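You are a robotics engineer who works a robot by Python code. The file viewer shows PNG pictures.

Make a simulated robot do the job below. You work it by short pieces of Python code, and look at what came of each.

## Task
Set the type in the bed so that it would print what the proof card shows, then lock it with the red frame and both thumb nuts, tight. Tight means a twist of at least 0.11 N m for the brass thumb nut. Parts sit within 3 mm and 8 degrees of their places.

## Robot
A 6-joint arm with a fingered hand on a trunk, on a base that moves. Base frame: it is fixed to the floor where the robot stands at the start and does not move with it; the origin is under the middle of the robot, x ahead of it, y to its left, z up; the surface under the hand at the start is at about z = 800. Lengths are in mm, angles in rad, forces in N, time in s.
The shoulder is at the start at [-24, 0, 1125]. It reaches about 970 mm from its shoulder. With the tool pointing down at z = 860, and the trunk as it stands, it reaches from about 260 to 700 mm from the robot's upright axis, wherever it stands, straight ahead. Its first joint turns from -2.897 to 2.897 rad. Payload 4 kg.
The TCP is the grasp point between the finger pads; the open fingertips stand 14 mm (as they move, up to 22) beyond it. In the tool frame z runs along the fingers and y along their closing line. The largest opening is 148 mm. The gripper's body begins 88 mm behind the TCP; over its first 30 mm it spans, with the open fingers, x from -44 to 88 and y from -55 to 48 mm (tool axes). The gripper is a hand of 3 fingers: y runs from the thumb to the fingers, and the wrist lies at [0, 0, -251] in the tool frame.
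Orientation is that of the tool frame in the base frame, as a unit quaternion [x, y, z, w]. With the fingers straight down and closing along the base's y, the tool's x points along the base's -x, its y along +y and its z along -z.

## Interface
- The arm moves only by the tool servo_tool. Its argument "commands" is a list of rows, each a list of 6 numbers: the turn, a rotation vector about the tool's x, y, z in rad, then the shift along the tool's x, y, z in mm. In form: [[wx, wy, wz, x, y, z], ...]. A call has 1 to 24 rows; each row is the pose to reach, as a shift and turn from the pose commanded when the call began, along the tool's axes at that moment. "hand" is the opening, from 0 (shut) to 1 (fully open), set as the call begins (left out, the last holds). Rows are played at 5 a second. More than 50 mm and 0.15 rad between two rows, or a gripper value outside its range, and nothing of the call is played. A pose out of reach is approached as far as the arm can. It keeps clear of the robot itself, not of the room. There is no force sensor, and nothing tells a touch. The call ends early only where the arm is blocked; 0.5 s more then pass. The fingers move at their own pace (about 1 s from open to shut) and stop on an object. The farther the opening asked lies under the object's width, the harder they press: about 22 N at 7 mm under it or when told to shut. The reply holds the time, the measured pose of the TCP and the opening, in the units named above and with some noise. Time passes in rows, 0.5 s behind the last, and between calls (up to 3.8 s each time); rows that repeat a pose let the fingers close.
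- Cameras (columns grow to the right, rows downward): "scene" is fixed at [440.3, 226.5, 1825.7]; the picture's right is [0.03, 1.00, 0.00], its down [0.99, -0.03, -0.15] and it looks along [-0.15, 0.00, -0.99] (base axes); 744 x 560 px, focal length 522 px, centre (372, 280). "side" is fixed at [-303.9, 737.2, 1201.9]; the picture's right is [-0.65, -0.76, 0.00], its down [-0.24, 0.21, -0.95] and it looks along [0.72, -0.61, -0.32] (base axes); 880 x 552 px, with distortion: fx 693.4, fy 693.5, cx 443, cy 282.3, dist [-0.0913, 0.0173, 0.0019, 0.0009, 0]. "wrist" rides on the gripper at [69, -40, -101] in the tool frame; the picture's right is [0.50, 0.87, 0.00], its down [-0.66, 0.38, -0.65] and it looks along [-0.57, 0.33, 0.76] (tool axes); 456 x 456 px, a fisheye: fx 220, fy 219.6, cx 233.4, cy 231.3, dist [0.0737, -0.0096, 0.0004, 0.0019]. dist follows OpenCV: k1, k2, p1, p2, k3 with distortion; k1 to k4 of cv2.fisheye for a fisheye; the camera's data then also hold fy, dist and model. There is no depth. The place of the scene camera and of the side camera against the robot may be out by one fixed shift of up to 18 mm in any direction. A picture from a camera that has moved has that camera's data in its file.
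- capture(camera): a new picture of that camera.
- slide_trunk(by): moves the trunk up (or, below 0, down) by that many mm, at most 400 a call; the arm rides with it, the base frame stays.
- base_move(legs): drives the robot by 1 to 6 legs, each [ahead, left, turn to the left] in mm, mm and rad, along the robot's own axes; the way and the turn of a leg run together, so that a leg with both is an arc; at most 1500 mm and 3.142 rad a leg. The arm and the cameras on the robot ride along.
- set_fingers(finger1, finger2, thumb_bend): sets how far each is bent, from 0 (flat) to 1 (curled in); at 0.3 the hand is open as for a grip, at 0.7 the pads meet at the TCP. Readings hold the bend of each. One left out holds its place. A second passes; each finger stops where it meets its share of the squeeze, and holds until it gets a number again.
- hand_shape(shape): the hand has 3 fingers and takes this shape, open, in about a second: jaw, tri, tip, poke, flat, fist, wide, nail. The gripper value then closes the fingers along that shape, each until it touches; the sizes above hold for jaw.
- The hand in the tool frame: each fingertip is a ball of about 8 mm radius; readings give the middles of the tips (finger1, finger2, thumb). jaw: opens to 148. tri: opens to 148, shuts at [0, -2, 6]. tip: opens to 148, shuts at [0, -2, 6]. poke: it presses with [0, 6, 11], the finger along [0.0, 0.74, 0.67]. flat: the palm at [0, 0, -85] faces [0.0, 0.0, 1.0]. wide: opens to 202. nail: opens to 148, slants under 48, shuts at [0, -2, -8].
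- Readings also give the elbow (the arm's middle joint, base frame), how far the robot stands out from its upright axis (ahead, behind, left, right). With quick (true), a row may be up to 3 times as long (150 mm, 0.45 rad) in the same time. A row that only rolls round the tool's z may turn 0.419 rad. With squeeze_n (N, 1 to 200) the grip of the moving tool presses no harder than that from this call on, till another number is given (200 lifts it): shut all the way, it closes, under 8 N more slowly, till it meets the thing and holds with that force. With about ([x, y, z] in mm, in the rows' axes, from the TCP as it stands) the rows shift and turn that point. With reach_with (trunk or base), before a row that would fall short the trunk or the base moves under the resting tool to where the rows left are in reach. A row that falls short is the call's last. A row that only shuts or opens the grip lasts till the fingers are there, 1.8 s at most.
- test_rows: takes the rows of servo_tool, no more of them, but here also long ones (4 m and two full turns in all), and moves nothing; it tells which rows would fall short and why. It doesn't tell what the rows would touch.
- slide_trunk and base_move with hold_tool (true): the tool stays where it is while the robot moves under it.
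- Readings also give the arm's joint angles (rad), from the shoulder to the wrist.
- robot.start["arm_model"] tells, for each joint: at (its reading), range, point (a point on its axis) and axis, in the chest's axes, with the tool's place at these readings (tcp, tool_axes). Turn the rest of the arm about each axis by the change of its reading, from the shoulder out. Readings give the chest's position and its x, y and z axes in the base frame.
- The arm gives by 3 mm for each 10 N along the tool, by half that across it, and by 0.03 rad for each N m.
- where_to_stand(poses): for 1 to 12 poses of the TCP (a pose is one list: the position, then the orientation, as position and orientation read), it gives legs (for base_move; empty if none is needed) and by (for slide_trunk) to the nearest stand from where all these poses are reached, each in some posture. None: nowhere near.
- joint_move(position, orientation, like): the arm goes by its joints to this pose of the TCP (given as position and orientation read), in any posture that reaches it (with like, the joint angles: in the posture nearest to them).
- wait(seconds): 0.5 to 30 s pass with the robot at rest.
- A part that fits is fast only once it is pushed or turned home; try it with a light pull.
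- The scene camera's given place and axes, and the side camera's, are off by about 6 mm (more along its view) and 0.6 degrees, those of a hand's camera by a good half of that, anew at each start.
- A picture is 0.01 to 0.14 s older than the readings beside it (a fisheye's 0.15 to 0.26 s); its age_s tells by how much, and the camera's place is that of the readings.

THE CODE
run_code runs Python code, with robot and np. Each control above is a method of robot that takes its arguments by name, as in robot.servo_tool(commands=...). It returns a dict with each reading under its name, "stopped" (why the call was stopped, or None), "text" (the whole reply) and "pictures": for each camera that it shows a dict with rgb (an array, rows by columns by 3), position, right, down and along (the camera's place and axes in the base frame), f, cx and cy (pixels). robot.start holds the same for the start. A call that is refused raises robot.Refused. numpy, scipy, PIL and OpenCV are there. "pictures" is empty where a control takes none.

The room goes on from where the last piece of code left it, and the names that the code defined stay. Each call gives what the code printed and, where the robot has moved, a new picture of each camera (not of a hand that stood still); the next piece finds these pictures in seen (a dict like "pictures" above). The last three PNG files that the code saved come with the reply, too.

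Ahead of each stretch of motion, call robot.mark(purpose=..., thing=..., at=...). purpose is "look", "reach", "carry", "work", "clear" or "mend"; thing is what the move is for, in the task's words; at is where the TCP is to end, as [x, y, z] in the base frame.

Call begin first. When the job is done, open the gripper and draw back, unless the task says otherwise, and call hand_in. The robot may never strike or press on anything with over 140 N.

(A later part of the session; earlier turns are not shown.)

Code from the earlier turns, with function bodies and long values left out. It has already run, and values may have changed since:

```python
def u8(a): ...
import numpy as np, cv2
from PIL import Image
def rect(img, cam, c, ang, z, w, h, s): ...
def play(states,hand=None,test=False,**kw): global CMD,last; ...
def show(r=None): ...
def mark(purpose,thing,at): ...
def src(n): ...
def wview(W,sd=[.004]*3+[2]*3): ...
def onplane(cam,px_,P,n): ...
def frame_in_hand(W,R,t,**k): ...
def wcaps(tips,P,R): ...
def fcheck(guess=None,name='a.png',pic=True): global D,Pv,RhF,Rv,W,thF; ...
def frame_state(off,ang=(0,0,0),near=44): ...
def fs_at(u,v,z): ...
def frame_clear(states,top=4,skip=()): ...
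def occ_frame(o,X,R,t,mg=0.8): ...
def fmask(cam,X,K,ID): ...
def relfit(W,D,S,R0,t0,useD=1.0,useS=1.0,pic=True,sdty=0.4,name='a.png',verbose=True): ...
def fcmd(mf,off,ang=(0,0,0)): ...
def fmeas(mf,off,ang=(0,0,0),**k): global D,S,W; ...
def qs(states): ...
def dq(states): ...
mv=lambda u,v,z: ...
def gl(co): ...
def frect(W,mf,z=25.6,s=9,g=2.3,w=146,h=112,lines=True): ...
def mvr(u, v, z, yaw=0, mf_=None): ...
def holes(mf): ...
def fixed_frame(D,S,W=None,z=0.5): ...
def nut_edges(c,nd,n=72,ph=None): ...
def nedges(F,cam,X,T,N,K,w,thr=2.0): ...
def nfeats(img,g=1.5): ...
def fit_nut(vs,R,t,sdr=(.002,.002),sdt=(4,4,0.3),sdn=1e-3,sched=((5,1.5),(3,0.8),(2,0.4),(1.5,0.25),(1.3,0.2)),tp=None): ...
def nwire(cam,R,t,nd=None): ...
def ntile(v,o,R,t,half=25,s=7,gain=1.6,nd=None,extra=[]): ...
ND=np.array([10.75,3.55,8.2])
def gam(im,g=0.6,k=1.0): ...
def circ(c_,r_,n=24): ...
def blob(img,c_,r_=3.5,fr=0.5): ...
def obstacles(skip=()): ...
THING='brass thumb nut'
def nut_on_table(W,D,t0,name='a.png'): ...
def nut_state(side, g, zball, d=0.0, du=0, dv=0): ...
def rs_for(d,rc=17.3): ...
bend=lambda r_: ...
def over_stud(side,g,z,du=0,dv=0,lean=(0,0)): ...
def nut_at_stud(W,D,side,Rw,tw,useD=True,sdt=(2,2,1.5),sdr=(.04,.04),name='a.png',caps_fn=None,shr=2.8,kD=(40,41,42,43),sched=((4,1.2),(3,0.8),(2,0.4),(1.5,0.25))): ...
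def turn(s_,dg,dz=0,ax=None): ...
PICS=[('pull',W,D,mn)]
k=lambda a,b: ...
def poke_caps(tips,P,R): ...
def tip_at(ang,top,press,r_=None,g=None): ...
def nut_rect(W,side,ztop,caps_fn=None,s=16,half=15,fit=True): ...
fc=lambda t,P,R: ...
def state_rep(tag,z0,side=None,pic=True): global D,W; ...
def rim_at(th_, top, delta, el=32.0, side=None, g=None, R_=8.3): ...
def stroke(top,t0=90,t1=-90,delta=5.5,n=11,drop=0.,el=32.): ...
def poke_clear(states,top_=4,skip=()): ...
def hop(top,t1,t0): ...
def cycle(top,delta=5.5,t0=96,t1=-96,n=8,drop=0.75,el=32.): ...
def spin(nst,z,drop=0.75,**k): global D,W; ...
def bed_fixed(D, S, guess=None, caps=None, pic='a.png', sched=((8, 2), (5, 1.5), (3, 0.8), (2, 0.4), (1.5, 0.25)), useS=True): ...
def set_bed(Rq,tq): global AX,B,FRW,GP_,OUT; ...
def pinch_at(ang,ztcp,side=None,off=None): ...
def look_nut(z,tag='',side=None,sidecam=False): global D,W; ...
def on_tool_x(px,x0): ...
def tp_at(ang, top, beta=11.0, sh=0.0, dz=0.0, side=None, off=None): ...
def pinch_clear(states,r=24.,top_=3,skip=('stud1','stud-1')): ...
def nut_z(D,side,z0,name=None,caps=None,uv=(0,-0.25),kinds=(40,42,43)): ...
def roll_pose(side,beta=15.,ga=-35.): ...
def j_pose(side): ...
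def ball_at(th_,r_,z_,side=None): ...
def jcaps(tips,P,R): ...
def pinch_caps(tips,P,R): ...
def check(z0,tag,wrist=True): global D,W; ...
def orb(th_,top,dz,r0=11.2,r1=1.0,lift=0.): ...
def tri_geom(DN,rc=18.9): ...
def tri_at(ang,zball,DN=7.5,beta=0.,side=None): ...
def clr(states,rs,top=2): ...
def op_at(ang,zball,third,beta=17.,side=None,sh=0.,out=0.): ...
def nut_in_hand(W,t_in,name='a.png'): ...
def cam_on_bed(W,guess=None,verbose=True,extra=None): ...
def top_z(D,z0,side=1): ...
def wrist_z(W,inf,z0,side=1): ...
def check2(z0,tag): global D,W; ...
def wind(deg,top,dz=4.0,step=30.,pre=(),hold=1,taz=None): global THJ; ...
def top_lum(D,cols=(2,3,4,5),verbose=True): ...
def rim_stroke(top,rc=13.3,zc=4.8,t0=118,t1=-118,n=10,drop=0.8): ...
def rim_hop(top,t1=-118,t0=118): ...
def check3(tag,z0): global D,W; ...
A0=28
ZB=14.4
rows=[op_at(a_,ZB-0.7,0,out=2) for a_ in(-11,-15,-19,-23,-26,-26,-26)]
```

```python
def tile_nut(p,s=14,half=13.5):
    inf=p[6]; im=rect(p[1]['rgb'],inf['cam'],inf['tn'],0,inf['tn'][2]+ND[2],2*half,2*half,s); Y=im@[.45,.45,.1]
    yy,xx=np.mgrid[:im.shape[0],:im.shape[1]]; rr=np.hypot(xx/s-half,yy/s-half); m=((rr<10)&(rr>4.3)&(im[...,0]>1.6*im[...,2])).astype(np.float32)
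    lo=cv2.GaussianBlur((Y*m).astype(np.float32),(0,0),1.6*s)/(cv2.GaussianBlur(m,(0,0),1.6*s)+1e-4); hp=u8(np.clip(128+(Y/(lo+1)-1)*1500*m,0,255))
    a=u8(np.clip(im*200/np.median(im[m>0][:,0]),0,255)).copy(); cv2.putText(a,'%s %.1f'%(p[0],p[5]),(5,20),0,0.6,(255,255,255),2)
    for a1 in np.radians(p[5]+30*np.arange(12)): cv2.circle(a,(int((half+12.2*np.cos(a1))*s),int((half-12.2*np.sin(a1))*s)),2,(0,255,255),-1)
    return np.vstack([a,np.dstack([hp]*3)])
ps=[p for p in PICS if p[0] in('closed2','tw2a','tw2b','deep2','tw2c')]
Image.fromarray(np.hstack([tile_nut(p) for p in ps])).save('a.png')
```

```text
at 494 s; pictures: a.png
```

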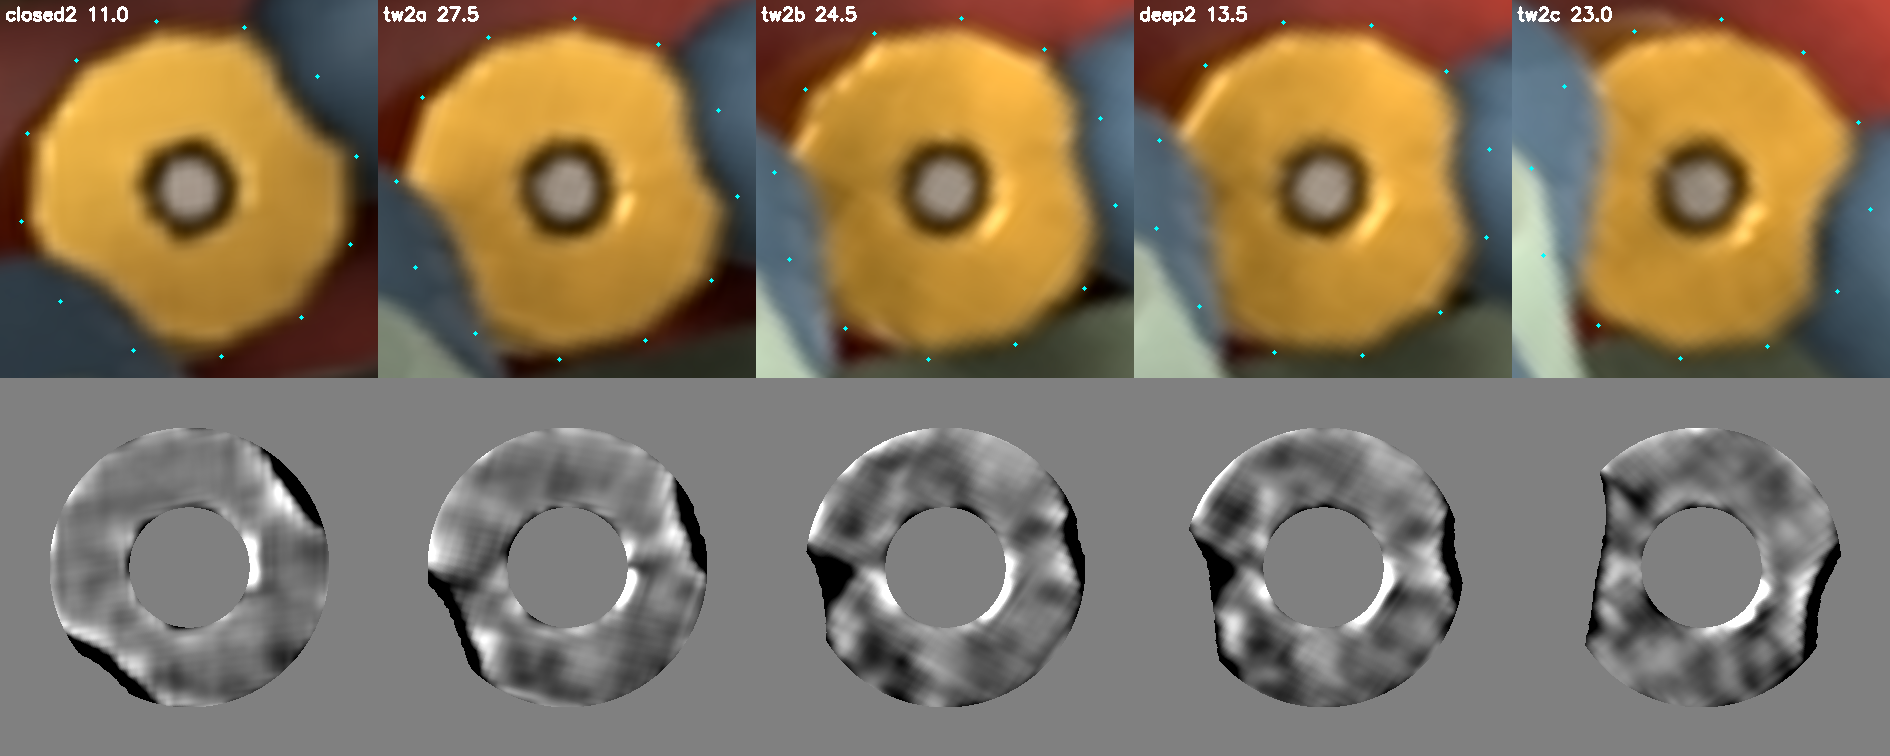

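```python
last=robot.set_fingers(finger2=bend(26),thumb_bend=bend(26)); show()
rows=[op_at(a_,ZB+0.8,0,out=2) for a_ in np.linspace(-26,24,8)[1:-1]]+[op_at(24,ZB,0,out=2),op_at(26,ZB-0.3,0,out=2)]
mark('reach',THING,rows[-1]); play(rows); ph,it,inf=look_nut(7.0,'regrip')
mark('work',THING,op_at(8,ZB-0.7,0,out=2)); last=robot.set_fingers(finger2=bend(15),thumb_bend=bend(15)); show(); ph,it,inf=look_nut(7.0,'closed3')
rows=[op_at(a_,ZB-0.7,0,out=2) for a_ in(24,20,16,12,8,8,8)]; play(rows); show(); ph,it,inf=look_nut(7.0,'tw3a')
```

```text
t 495.5 cmd [339.21 -36.08 842.05 137.28  16.58  -3.74] meas-cmd [-1.41 -2.52  3.65 -0.19 -0.5  -0.42] gap 71.2 tips [[60.1, 34.6, 5.9], [-24.7, 13.9, 9.0], [-0.1, -28.2, 8.3]] q [0.67, 0.616, 0.0, 1.981, 0.593, 0.654, -1.485] chest [-66.7, 176.0, 1129.7]
cam on bed 618 (14, 1.28) (786, 0.21) vis-cmd [-0.37 -0.31  2.3  -0.56  0.19 -0.55] others [618, 618, 617, 616, 472, 248, 140]
vertex phase 22.5 deg (n 194, score 0.22 vs worst 0.85) off [ 0.14 -0.03 -0.  ]
nut in tool [-10.05  -6.15  14.01] err [-0.91 -0.87] | tips r [75.3 23.5 23. ] az [205. 108. -54.] z [22.  -1.6 -2.5]
t 499.0 cmd [333.56 -37.41 842.45 189.28  13.16  10.76] meas-cmd [-1.46 -3.69  0.85 -0.36 -0.04 -0.57] gap 63.8 tips [[60.1, 34.6, 5.9], [-15.7, 11.3, 7.6], [-0.3, -16.5, 6.1]] q [0.581, 0.67, 0.0, 1.84, 0.223, 0.812, -1.969] chest [-66.4, 175.5, 1130.3]
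cam on bed 571 (16, 1.09) (745, 0.22) vis-cmd [-1.53 -3.39  2.67 -0.73 -0.09 -0.59] others [571, 570, 569, 567, 485, 253, 232]
vertex phase 23.0 deg (n 103, score 0.36 vs worst 0.89) off [ 0.08  0.02 -0.01]
nut in tool [-10.15  -2.77  14.91] err [-1.01  2.51] | tips r [73.7 14.9 16.9] az [207. 115. -62.] z [22.1 -1.5 -0.3]
t 500.5 cmd [335.35 -36.37 842.05 171.28  15.84   6.17] meas-cmd [-0.65 -3.03 -0.55  0.27 -0.35 -0.5 ] gap 64.8 tips [[60.1, 34.6, 5.9], [-15.1, 10.0, 5.4], [-0.1, -17.9, 5.3]] q [0.616, 0.661, 0.0, 1.874, 0.344, 0.771, -1.803] chest [-66.2, 175.6, 1130.3]
cam on bed 697 (66, 0.81) (854, 0.21) vis-cmd [-1.14 -1.56  1.82 -0.01 -0.5  -0.39] others [697, 694, 692, 686, 261, 126, 80]
vertex phase 15.0 deg (n 107, score 0.42 vs worst 0.99) off [0.56 0.18 0.  ]
nut in tool [-10.17  -4.48  13.35] err [-1.04  0.79] | tips r [75.  15.  16.7] az [189. 100. -81.] z [20.6 -0.7 -1. ]
at 501 s; pictures: scene, wrist, side, a.png
```

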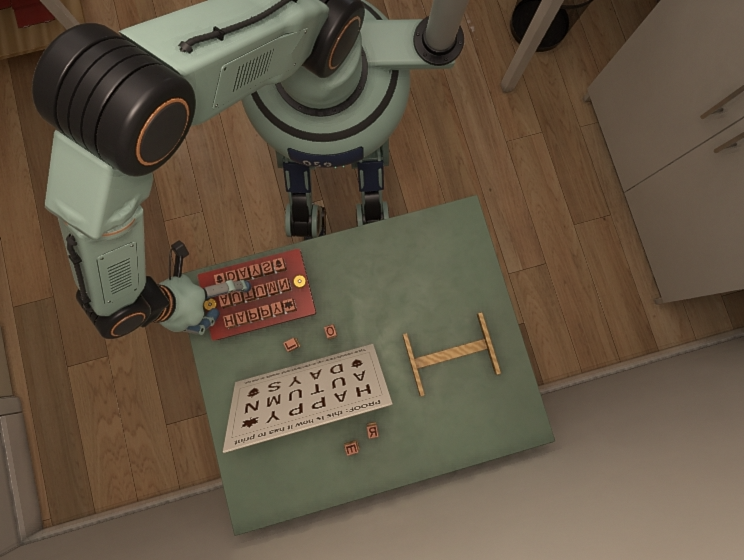

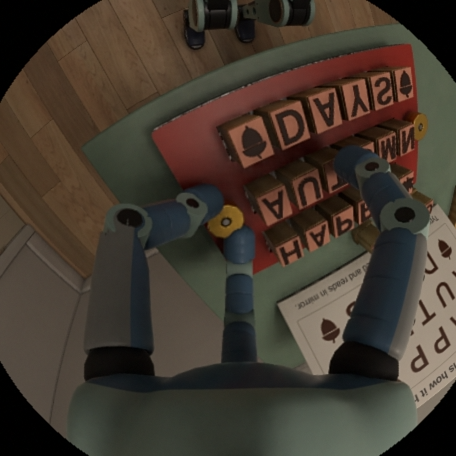

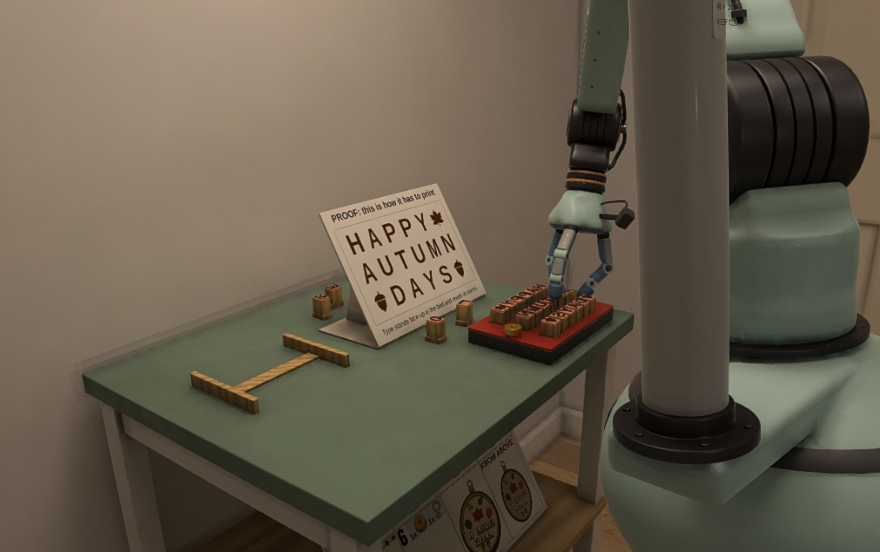

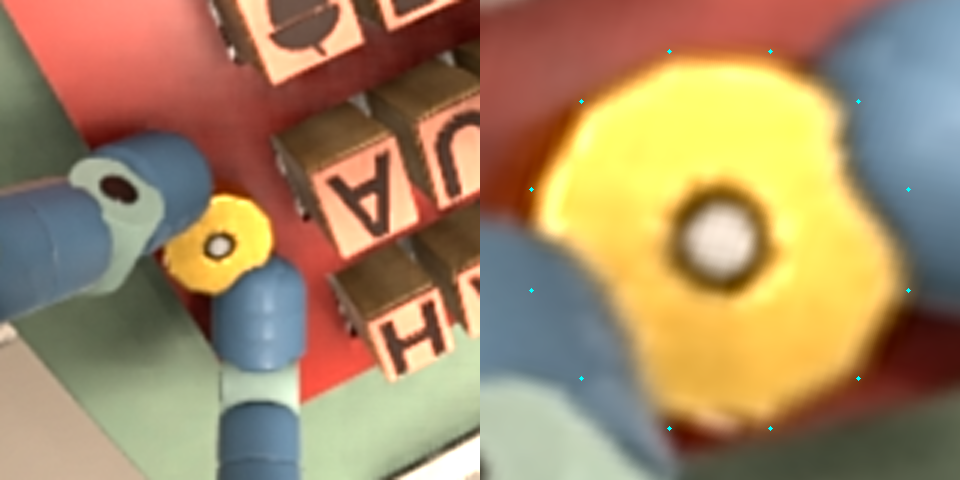

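```python
rows=[op_at(a_,ZB-0.7,0,out=2) for a_ in(4,0,-4,-8,-8,-8)]; mark('work',THING,op_at(-25,ZB-0.7,0,out=2)); play(rows); show(); ph,it,inf=look_nut(7.0,'tw3b')
rows=[op_at(a_,ZB-0.7,0,out=2) for a_ in(-12,-16,-20,-25,-25,-25)]; play(rows); show(); print(check3('tw3c',7.0))
ps=[p for p in PICS if p[0] in('regrip','closed3','tw3a','tw3b','tw3c')]
Image.fromarray(np.hstack([tile_nut(p) for p in ps])).save('a.png')
```

```text
t 501.8 cmd [337.15 -35.95 842.05 155.28  16.93   1.57] meas-cmd [-1.55 -0.65  0.45 -0.07  0.02 -0.11] gap 63.0 tips [[60.1, 34.6, 5.9], [-14.5, 6.7, 5.9], [-0.3, -15.6, 2.3]] q [0.646, 0.646, 0.0, 1.915, 0.457, 0.731, -1.646] chest [-66.2, 176.0, 1130.3]
cam on bed 735 (55, 0.83) (939, 0.23) vis-cmd [-1.35 -0.41  2.25 -0.46 -0.09 -0.02] others [735, 734, 733, 732, 717, 511, 283]
vertex phase 27.5 deg (n 84, score 0.23 vs worst 0.77) off [0.46 0.03 0.  ]
nut in tool [-11.02  -4.87  13.45] err [-1.89  0.4 ] | tips r [75.6 11.8 14.6] az [ 173.   84. -100.] z [21.7 -1.2  2.6]
t 503.3 cmd [339.1  -36.06 842.05 138.28  16.65  -3.45] meas-cmd [-1.9  -1.74  1.75  0.15 -0.01 -0.03] gap 61.6 tips [[60.1, 34.6, 5.9], [-14.6, 7.6, 5.9], [0.3, -14.4, 1.7]] q [0.668, 0.623, 0.0, 1.972, 0.581, 0.665, -1.494] chest [-66.2, 176.5, 1129.3]
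frame moved [ 8.34 -0.05 -0.01] turned -0.76 sd [0.25 0.13] [{300: (27, -0.05, 0.21), 301: (16, -0.05, 0.06), 310: (98, -0.0, 0.03), 311: (57, 0.0, 0.06)}]
side z [ 9.81 11.1  11.62  7.28] median 10.46
cam on bed 770 (95, 0.3) (940, 0.22) vis-cmd [-1.81 -0.57  2.09 -0.27  0.04  0.49] others [770, 769, 769, 769, 766, 765, 573]
vertex phase 9.0 deg (n 92, score 0.42 vs worst 0.74) off [ 0.38 -0.26  0.  ]
nut in tool [-10.72  -4.19  13.45] err [-1.59  1.08] | tips r [75.  12.2 14.3] az [156.  66. 241.] z [21.6 -1.4  3.5]
wrist z 6.91 sd 0.29 {40: (21, -0.06, 0.2), 41: (10, -0.34, 0.34), 42: (6, 0.13, 0.2)}
(10.457868244725518, np.float64(6.91262019075964), np.float64(9.0))
at 503 s; pictures: scene, wrist, side, b.png, a.png
```

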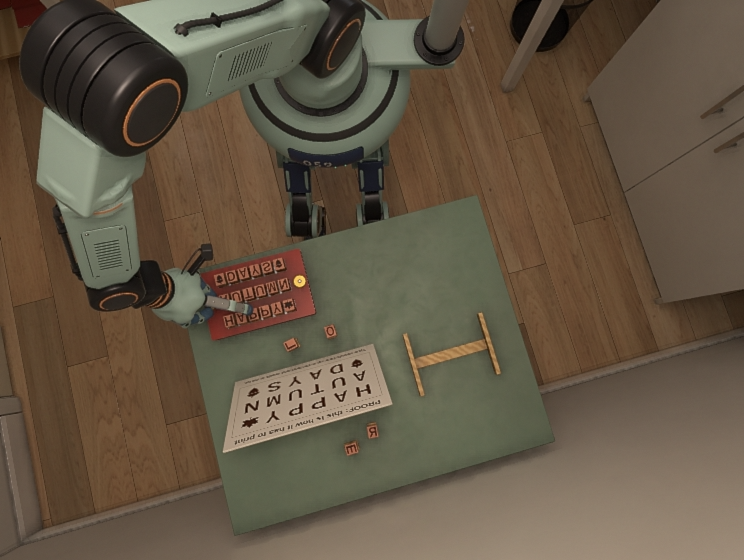

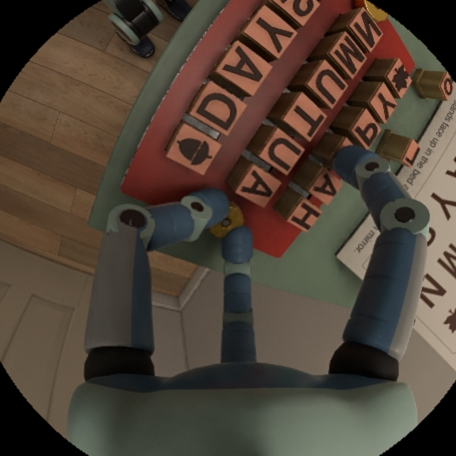

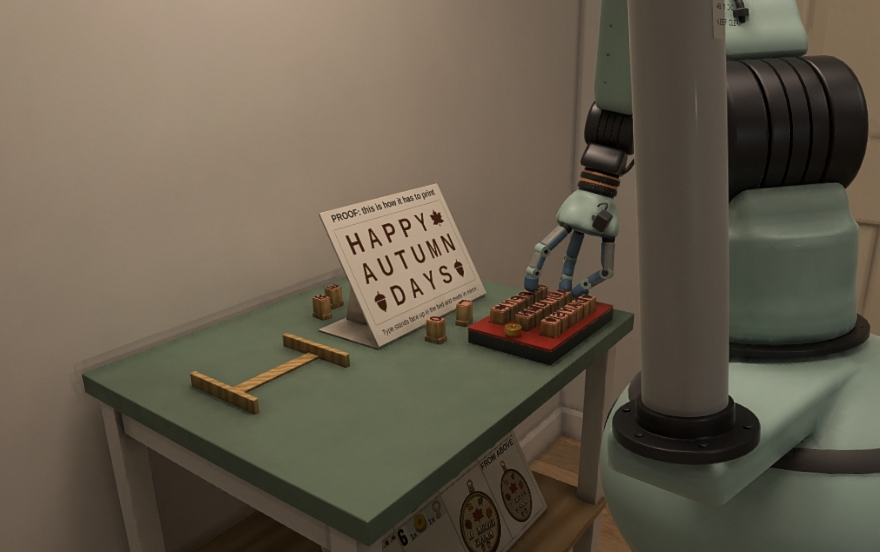

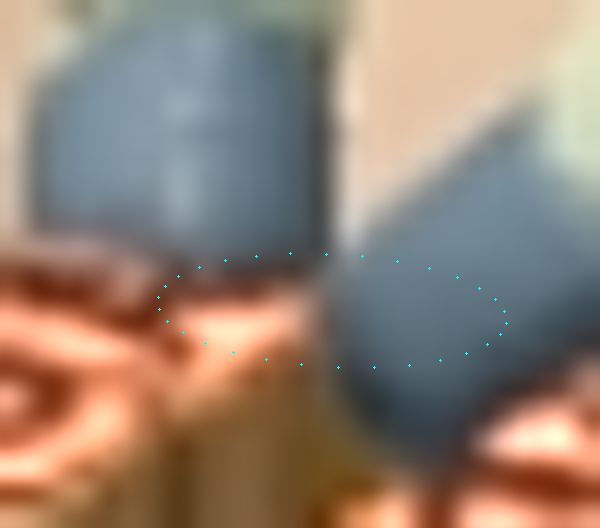

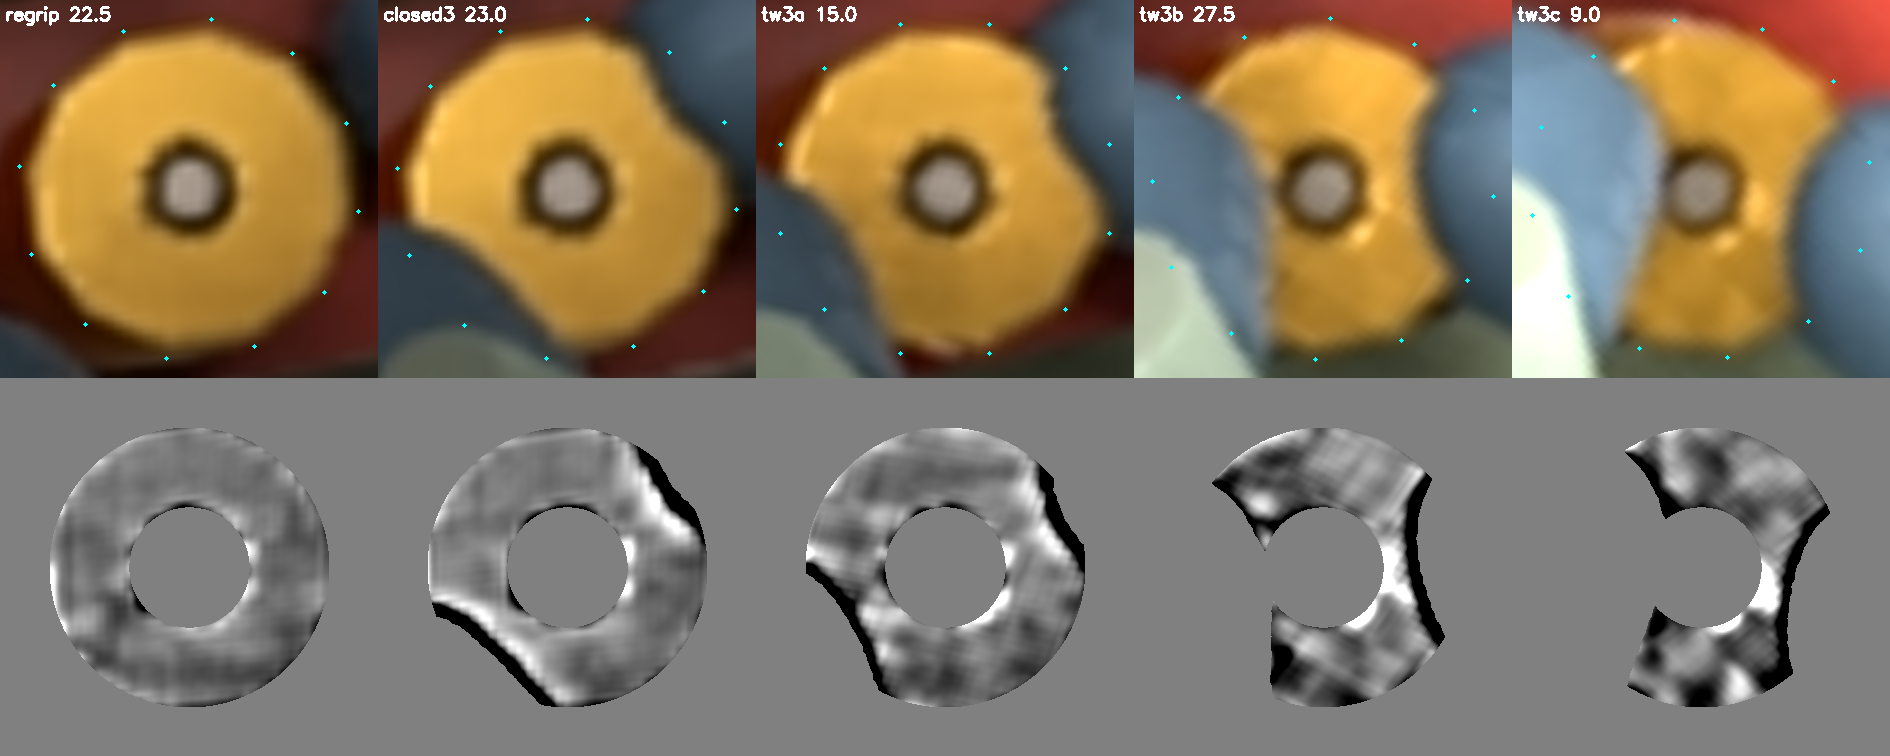

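```python
def regrip(a_from,a_to=26,num=16):
    global last
    last=robot.set_fingers(finger2=bend(26),thumb_bend=bend(26))
    rows=[op_at(a_,ZB+0.8,0,out=2) for a_ in np.linspace(a_from,a_to,8)[1:-1]]+[op_at(a_to,ZB,0,out=2),op_at(a_to,ZB-0.3,0,out=2),op_at(a_to,ZB-0.3,0,out=2)]
    mark('reach',THING,rows[-1]); play(rows); r_=check3('regrip',6.9); print(r_)
    mark('work',THING,op_at(-25,ZB-0.7,0,out=2)); last=robot.set_fingers(finger2=bend(num),thumb_bend=bend(num)); return r_[2]
def twist(a0,a1,tag):
    rows=[op_at(a_,ZB-0.7,0,out=2) for a_ in np.linspace(a0,a1,4)[1:]]; rows+=[rows[-1]]*2; play(rows); show(); return look_nut(6.9,tag)[0]
ph0=regrip(-25); ph1=twist(26,9,'tw4a'); print(ph0,ph1)
```

```text
frame moved [ 8.42  0.01 -0.01] turned -0.72 sd [0.25 0.13] [{300: (27, -0.09, 0.21), 301: (13, -0.05, 0.06), 310: (98, -0.01, 0.03), 311: (58, 0.0, 0.07)}]
side z [10.8  11.11 11.75 12.32] median 11.43
cam on bed 638 (16, 1.2) (794, 0.2) vis-cmd [-2.8   0.4   2.78 -0.5   0.2  -0.15] others [638, 638, 636, 523, 276, 272, 139]
vertex phase 11.0 deg (n 195, score 0.20 vs worst 0.87) off [ 0.16 -0.01  0.  ]
nut in tool [-12.75  -5.94  13.89] err [-3.62 -0.67] | tips r [77.4 22.5 25. ] az [207. 112. -60.] z [22.9 -1.4 -2.3]
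wrist z 6.83 sd 0.15 {40: (39, -0.02, 0.15), 41: (33, -0.15, 0.28), 42: (7, 0.11, 0.26)}
(11.429932116245396, np.float64(6.825190395874529), np.float64(11.0))
t 510.3 cmd [335.25 -36.41 842.05 172.28  15.73   6.45] meas-cmd [-3.05 -1.39  2.15 -0.18  0.08 -0.08] gap 64.4 tips [[60.1, 34.6, 5.9], [-15.6, 9.1, 4.5], [0.2, -17.2, 5.7]] q [0.613, 0.663, 0.0, 1.869, 0.335, 0.785, -1.803] chest [-66.4, 176.9, 1129.3]
cam on bed 652 (66, 0.81) (808, 0.24) vis-cmd [-2.64  0.8   2.25 -0.53 -0.14 -0.04] others [652, 649, 640, 635, 241, 183, 103]
vertex phase 28.5 deg (n 102, score 0.57 vs worst 1.21) off [0.55 0.19 0.  ]
nut in tool [-13.02  -5.34  12.96] err [-3.88 -0.07] | tips r [77.7 14.  17.1] az [190. 108. -92.] z [21.7  0.3 -0.6]
11.0 28.5
at 510 s; pictures: scene, wrist, side, b.png, a.png
```

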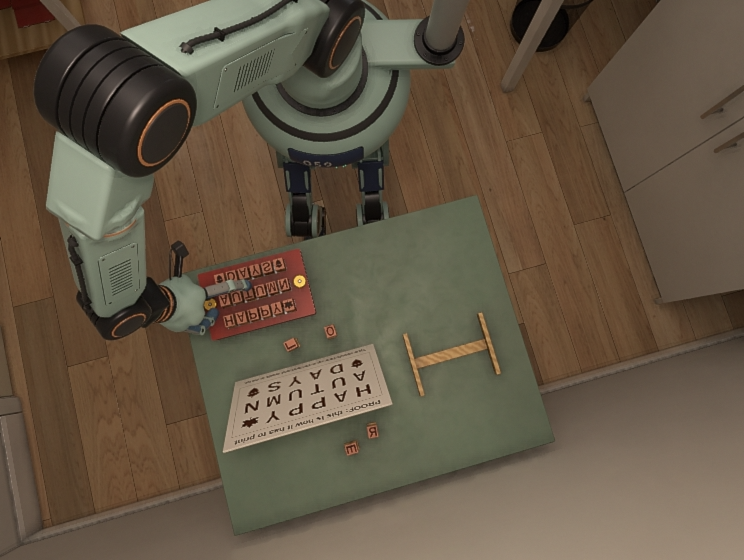

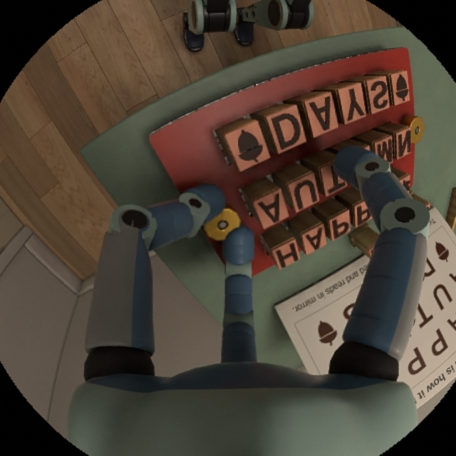

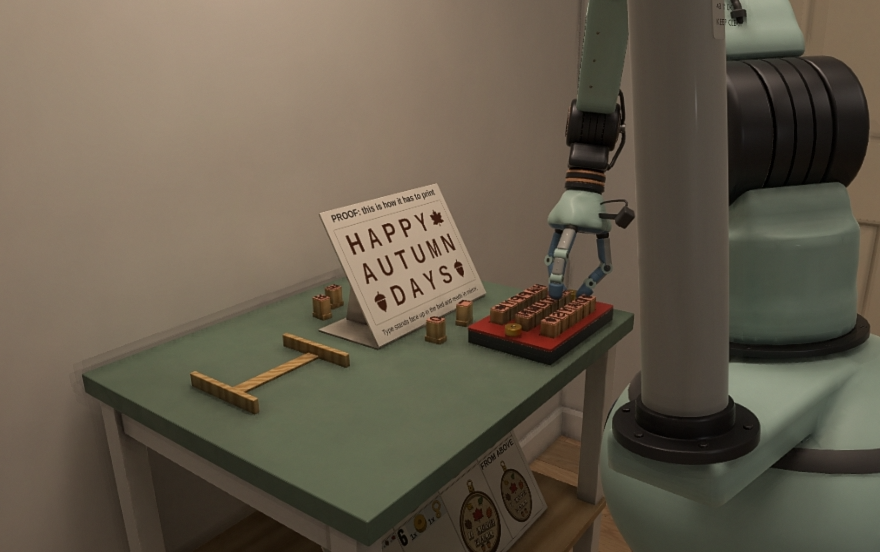

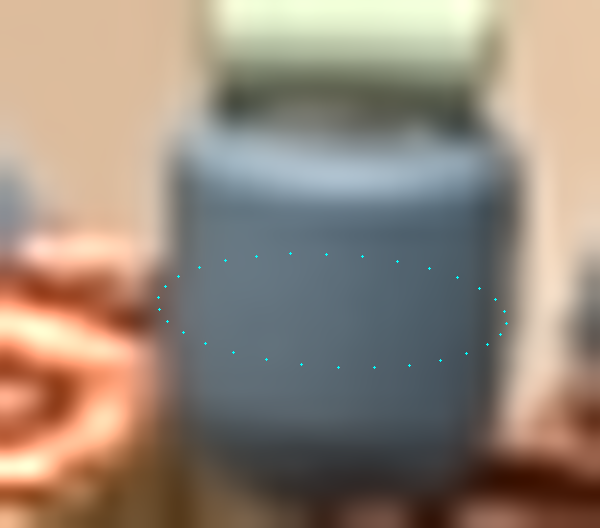

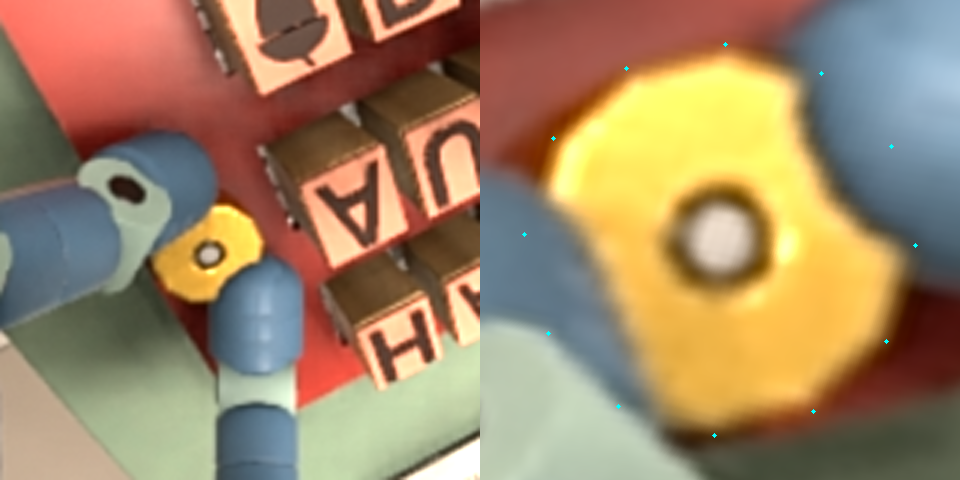

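```python
mark('work',THING,op_at(-25,ZB-0.7,0,out=2))
p=twist(9,-8,'t3b'); print(p)
```

```text
t 511.9 cmd [337.15 -35.95 842.05 155.28  16.93   1.57] meas-cmd [-2.55 -2.45  0.55 -0.07 -0.19 -0.26] gap 64.5 tips [[60.1, 34.6, 5.9], [-18.9, 6.4, 5.6], [0.5, -17.7, 4.9]] q [0.644, 0.646, 0.0, 1.918, 0.452, 0.726, -1.646] chest [-65.8, 176.6, 1129.3]
cam on bed 737 (57, 0.63) (945, 0.23) vis-cmd [-1.78 -0.35  2.1  -0.46 -0.42  0.07] others [737, 735, 735, 714, 269, 257, 208]
vertex phase 13.5 deg (n 99, score 0.32 vs worst 1.06) off [0.52 0.01 0.  ]
nut in tool [-11.31  -4.53  13.42] err [-2.17  0.75] | tips r [75.9 13.7 17.3] az [ 173.   68. -102.] z [21.3 -2.1  0.1]
13.5
at 512 s; pictures: scene, wrist, side, a.png
```

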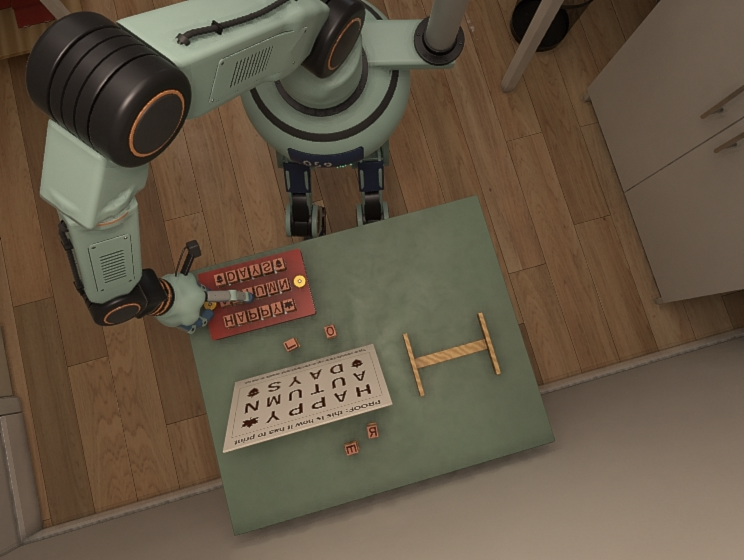

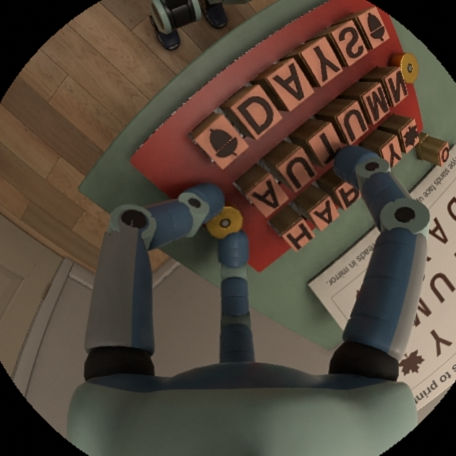

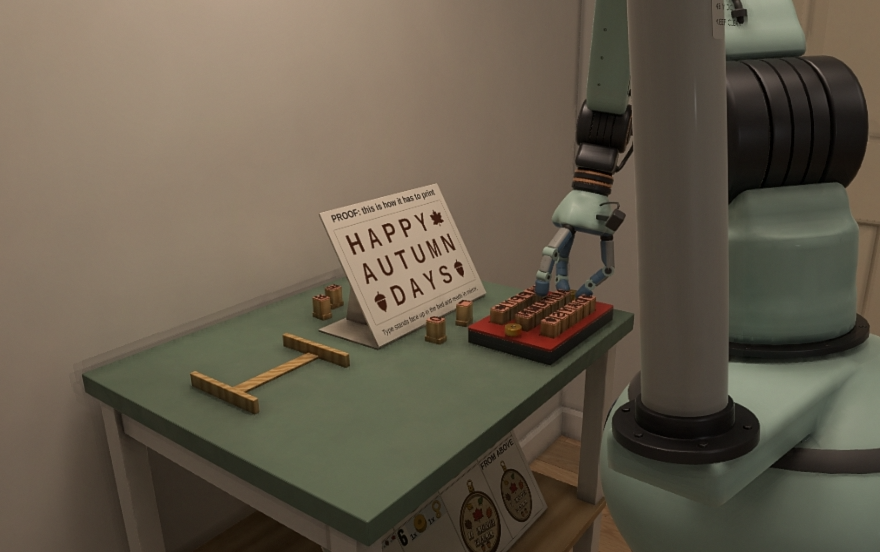

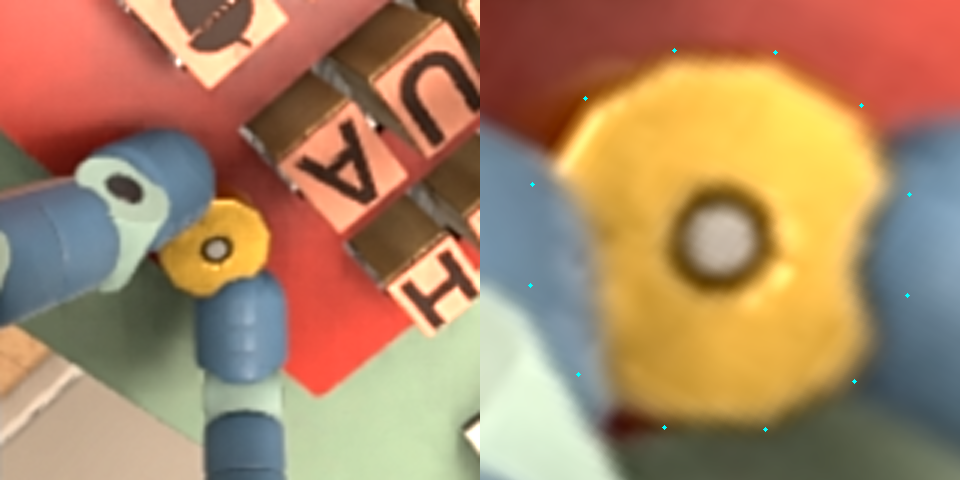

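```python
p=twist(-8,-25,'t3c'); print(p)
```

```text
t 513.4 cmd [339.1  -36.06 842.05 138.28  16.65  -3.45] meas-cmd [-2.4  -2.04  1.65  0.15 -0.12 -0.38] gap 65.2 tips [[60.1, 34.6, 5.9], [-19.2, 7.5, 7.0], [0.0, -19.3, 6.4]] q [0.67, 0.62, 0.0, 1.979, 0.588, 0.658, -1.503] chest [-66.1, 176.5, 1129.4]
cam on bed 749 (88, 0.4) (945, 0.23) vis-cmd [-2.31 -0.24  2.3  -0.3  -0.    0.13] others [749, 748, 747, 746, 745, 459, 285]
vertex phase 14.5 deg (n 132, score 0.49 vs worst 1.08) off [ 0.42 -0.23  0.  ]
nut in tool [-11.26  -3.91  13.68] err [-2.12  1.36] | tips r [75.3 14.2 18.9] az [156.  52. 245.] z [21.9 -3.2 -1.6]
14.5
at 513 s; pictures: scene, wrist, side, a.png
```

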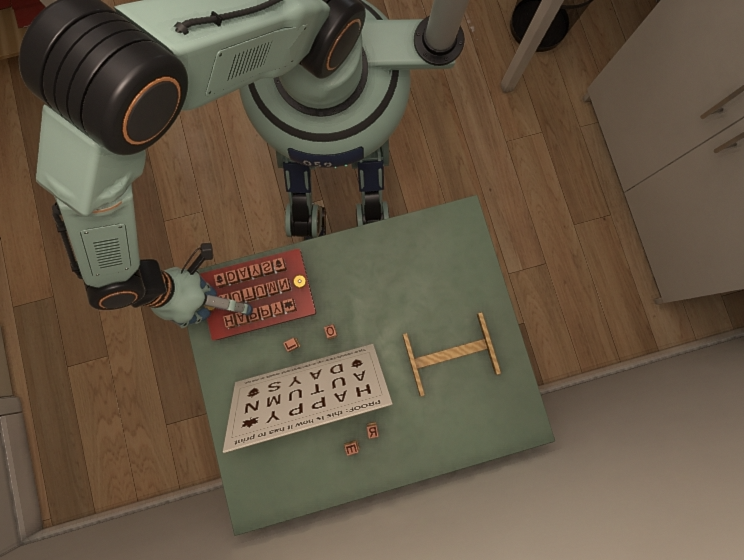

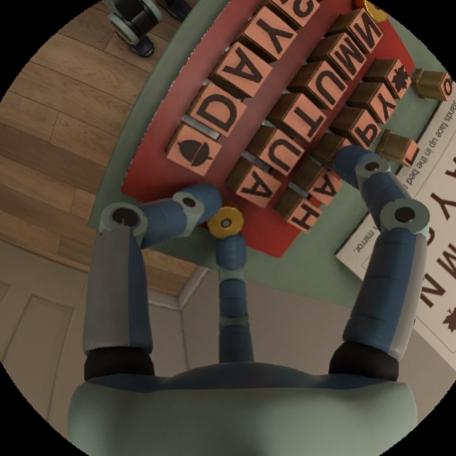

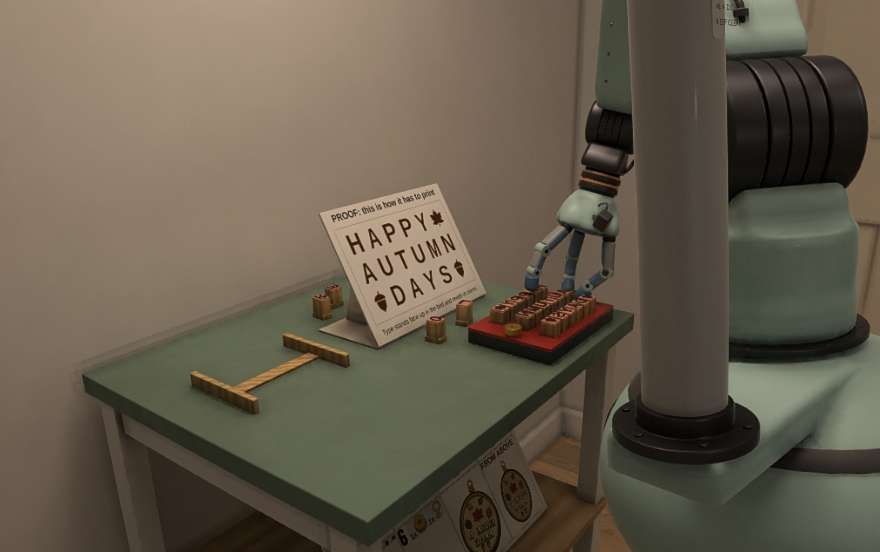

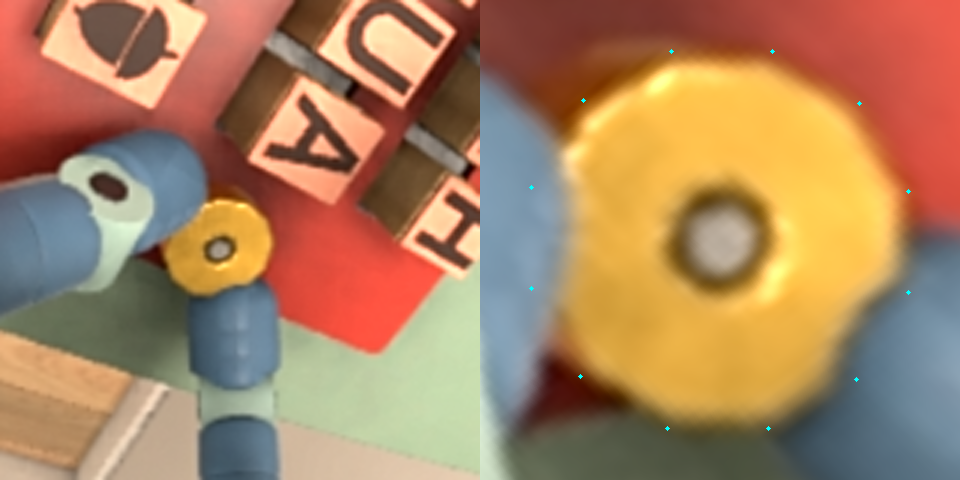

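```python
AOFF=np.array([-1.2,-0.3,1.8])
p0=regrip(-25); print(p0)
p=twist(26,9,'t4a'); print(p)
```

```text
frame moved [ 8.19  0.07 -0.01] turned -0.64 sd [0.25 0.13] [{300: (27, -0.06, 0.2), 301: (13, -0.07, 0.08), 310: (98, -0.01, 0.04), 311: (57, -0.02, 0.06)}]
side z [10.79 11.17 11.82 12.27] median 11.49
cam on bed 610 (15, 1.14) (746, 0.2) vis-cmd [-0.84 -1.96  2.64 -0.66 -0.23 -0.68] others [610, 610, 601, 600, 599, 439, 431]
vertex phase 9.0 deg (n 187, score 0.18 vs worst 0.87) off [0.21 0.08 0.  ]
nut in tool [-8.95 -4.29 14.76] err [0.19 0.98] | tips r [73.5 21.8 22.4] az [206. 112. -54.] z [21.7 -1.5 -1.4]
wrist z 7.02 sd 0.15 {40: (40, -0.04, 0.14), 41: (32, -0.15, 0.23), 42: (4, 0.18, 0.26)}
(11.491485961291442, np.float64(7.018290654046837), np.float64(9.0))
9.0
t 519.8 cmd [336.25 -36.91 841.75 172.28  15.73   6.45] meas-cmd [-0.15 -0.89  1.95  0.22  0.05 -0.39] gap 65.2 tips [[60.1, 34.6, 5.9], [-18.4, 5.0, 5.6], [-0.7, -19.3, 3.9]] q [0.616, 0.663, 0.0, 1.864, 0.34, 0.787, -1.813] chest [-66.0, 176.8, 1129.3]
cam on bed 676 (65, 0.55) (845, 0.23) vis-cmd [-0.5  -0.79  4.22 -0.4  -0.25 -0.43] others [676, 669, 668, 657, 518, 285, 90]
vertex phase 19.0 deg (n 102, score 0.29 vs worst 0.86) off [0.55 0.28 0.  ]
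nut in tool [-9.73 -5.94 15.52] err [-0.6  -0.67] | tips r [74.6 14.6 16.3] az [188.  79. -74.] z [23.1 -0.2  2.2]
19.0
at 520 s; pictures: scene, wrist, side, b.png, a.png
```

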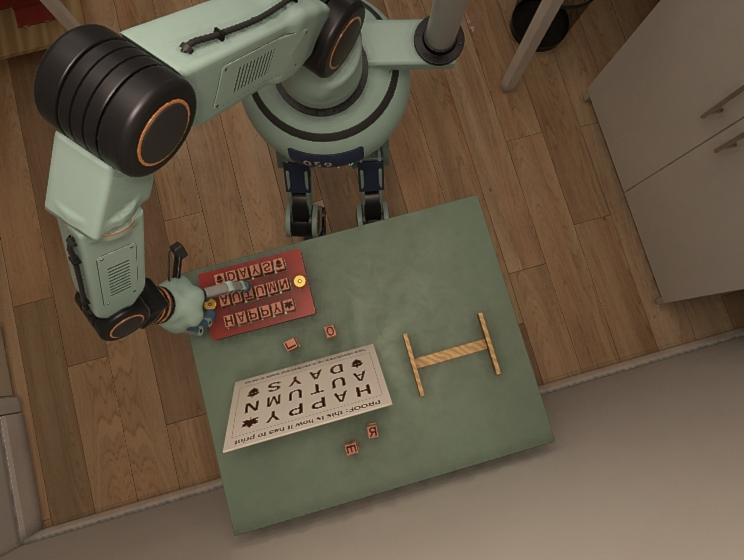

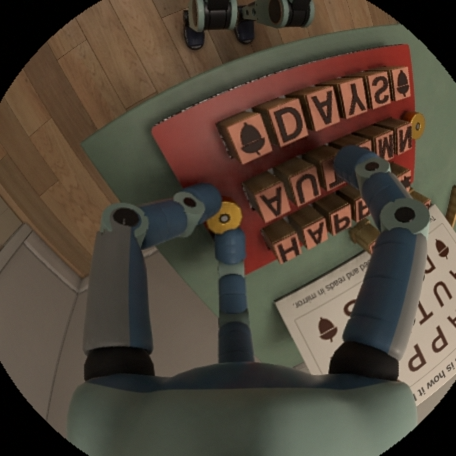

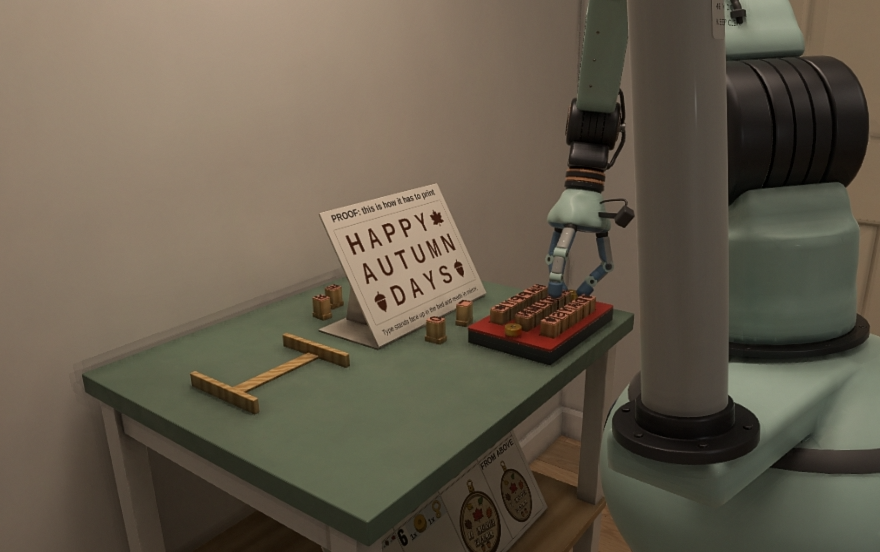

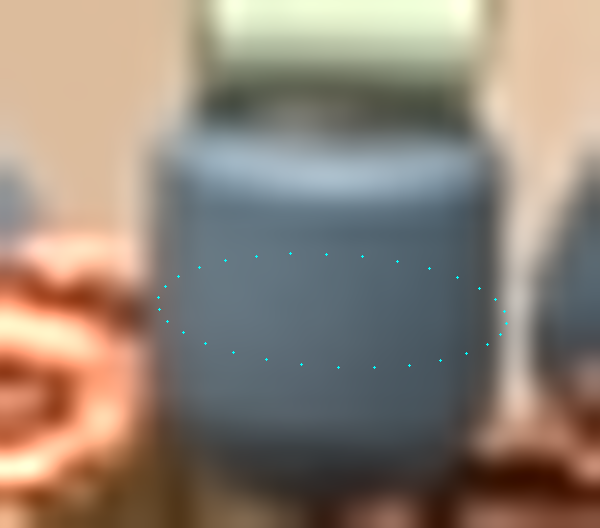

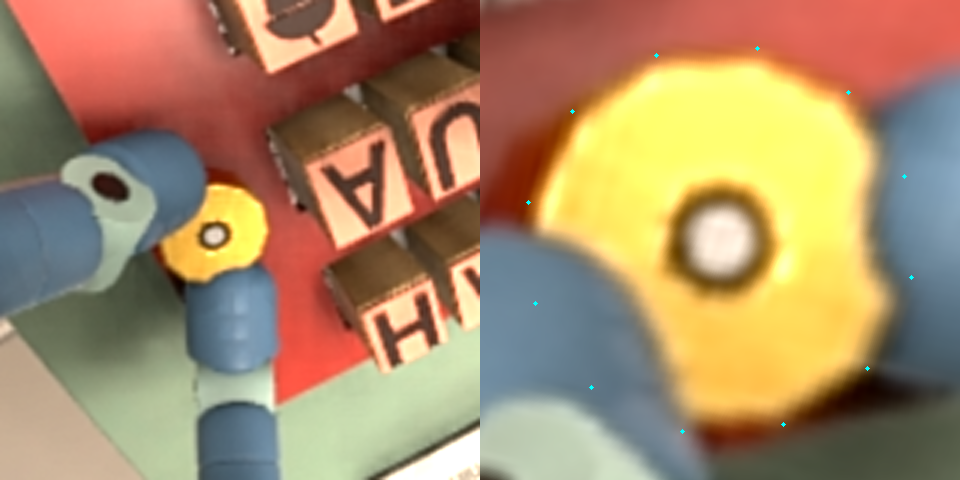

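```python
AOFF=np.array([-1.2,-0.3,2.6])
p=twist(9,-8,'t4b'); print(p)
```

```text
t 521.3 cmd [338.15 -36.45 840.95 155.28  16.93   1.57] meas-cmd [-1.25 -2.35  4.75 -0.18 -0.14 -0.18] gap 60.0 tips [[60.1, 34.6, 5.9], [-22.4, -6.4, 6.2], [0.5, -10.5, 3.5]] q [0.644, 0.641, 0.0, 1.915, 0.447, 0.735, -1.634] chest [-66.6, 176.7, 1129.3]
cam on bed 724 (70, 0.68) (936, 0.22) vis-cmd [-2.53 -0.32  6.33 -0.59 -0.29 -0.04] others [724, 724, 724, 724, 238, 209, 206]
vertex phase 24.5 deg (n 67, score 0.35 vs worst 1.05) off [ 0.37 -0.1  -0.  ]
nut in tool [-11.42  -4.98  16.57] err [-2.29  0.3 ] | tips r [75.2 13.5 11.3] az [172.  10. 243.] z [24.5 -2.2  5.5]
24.5
at 521 s; pictures: scene, wrist, side, a.png
```

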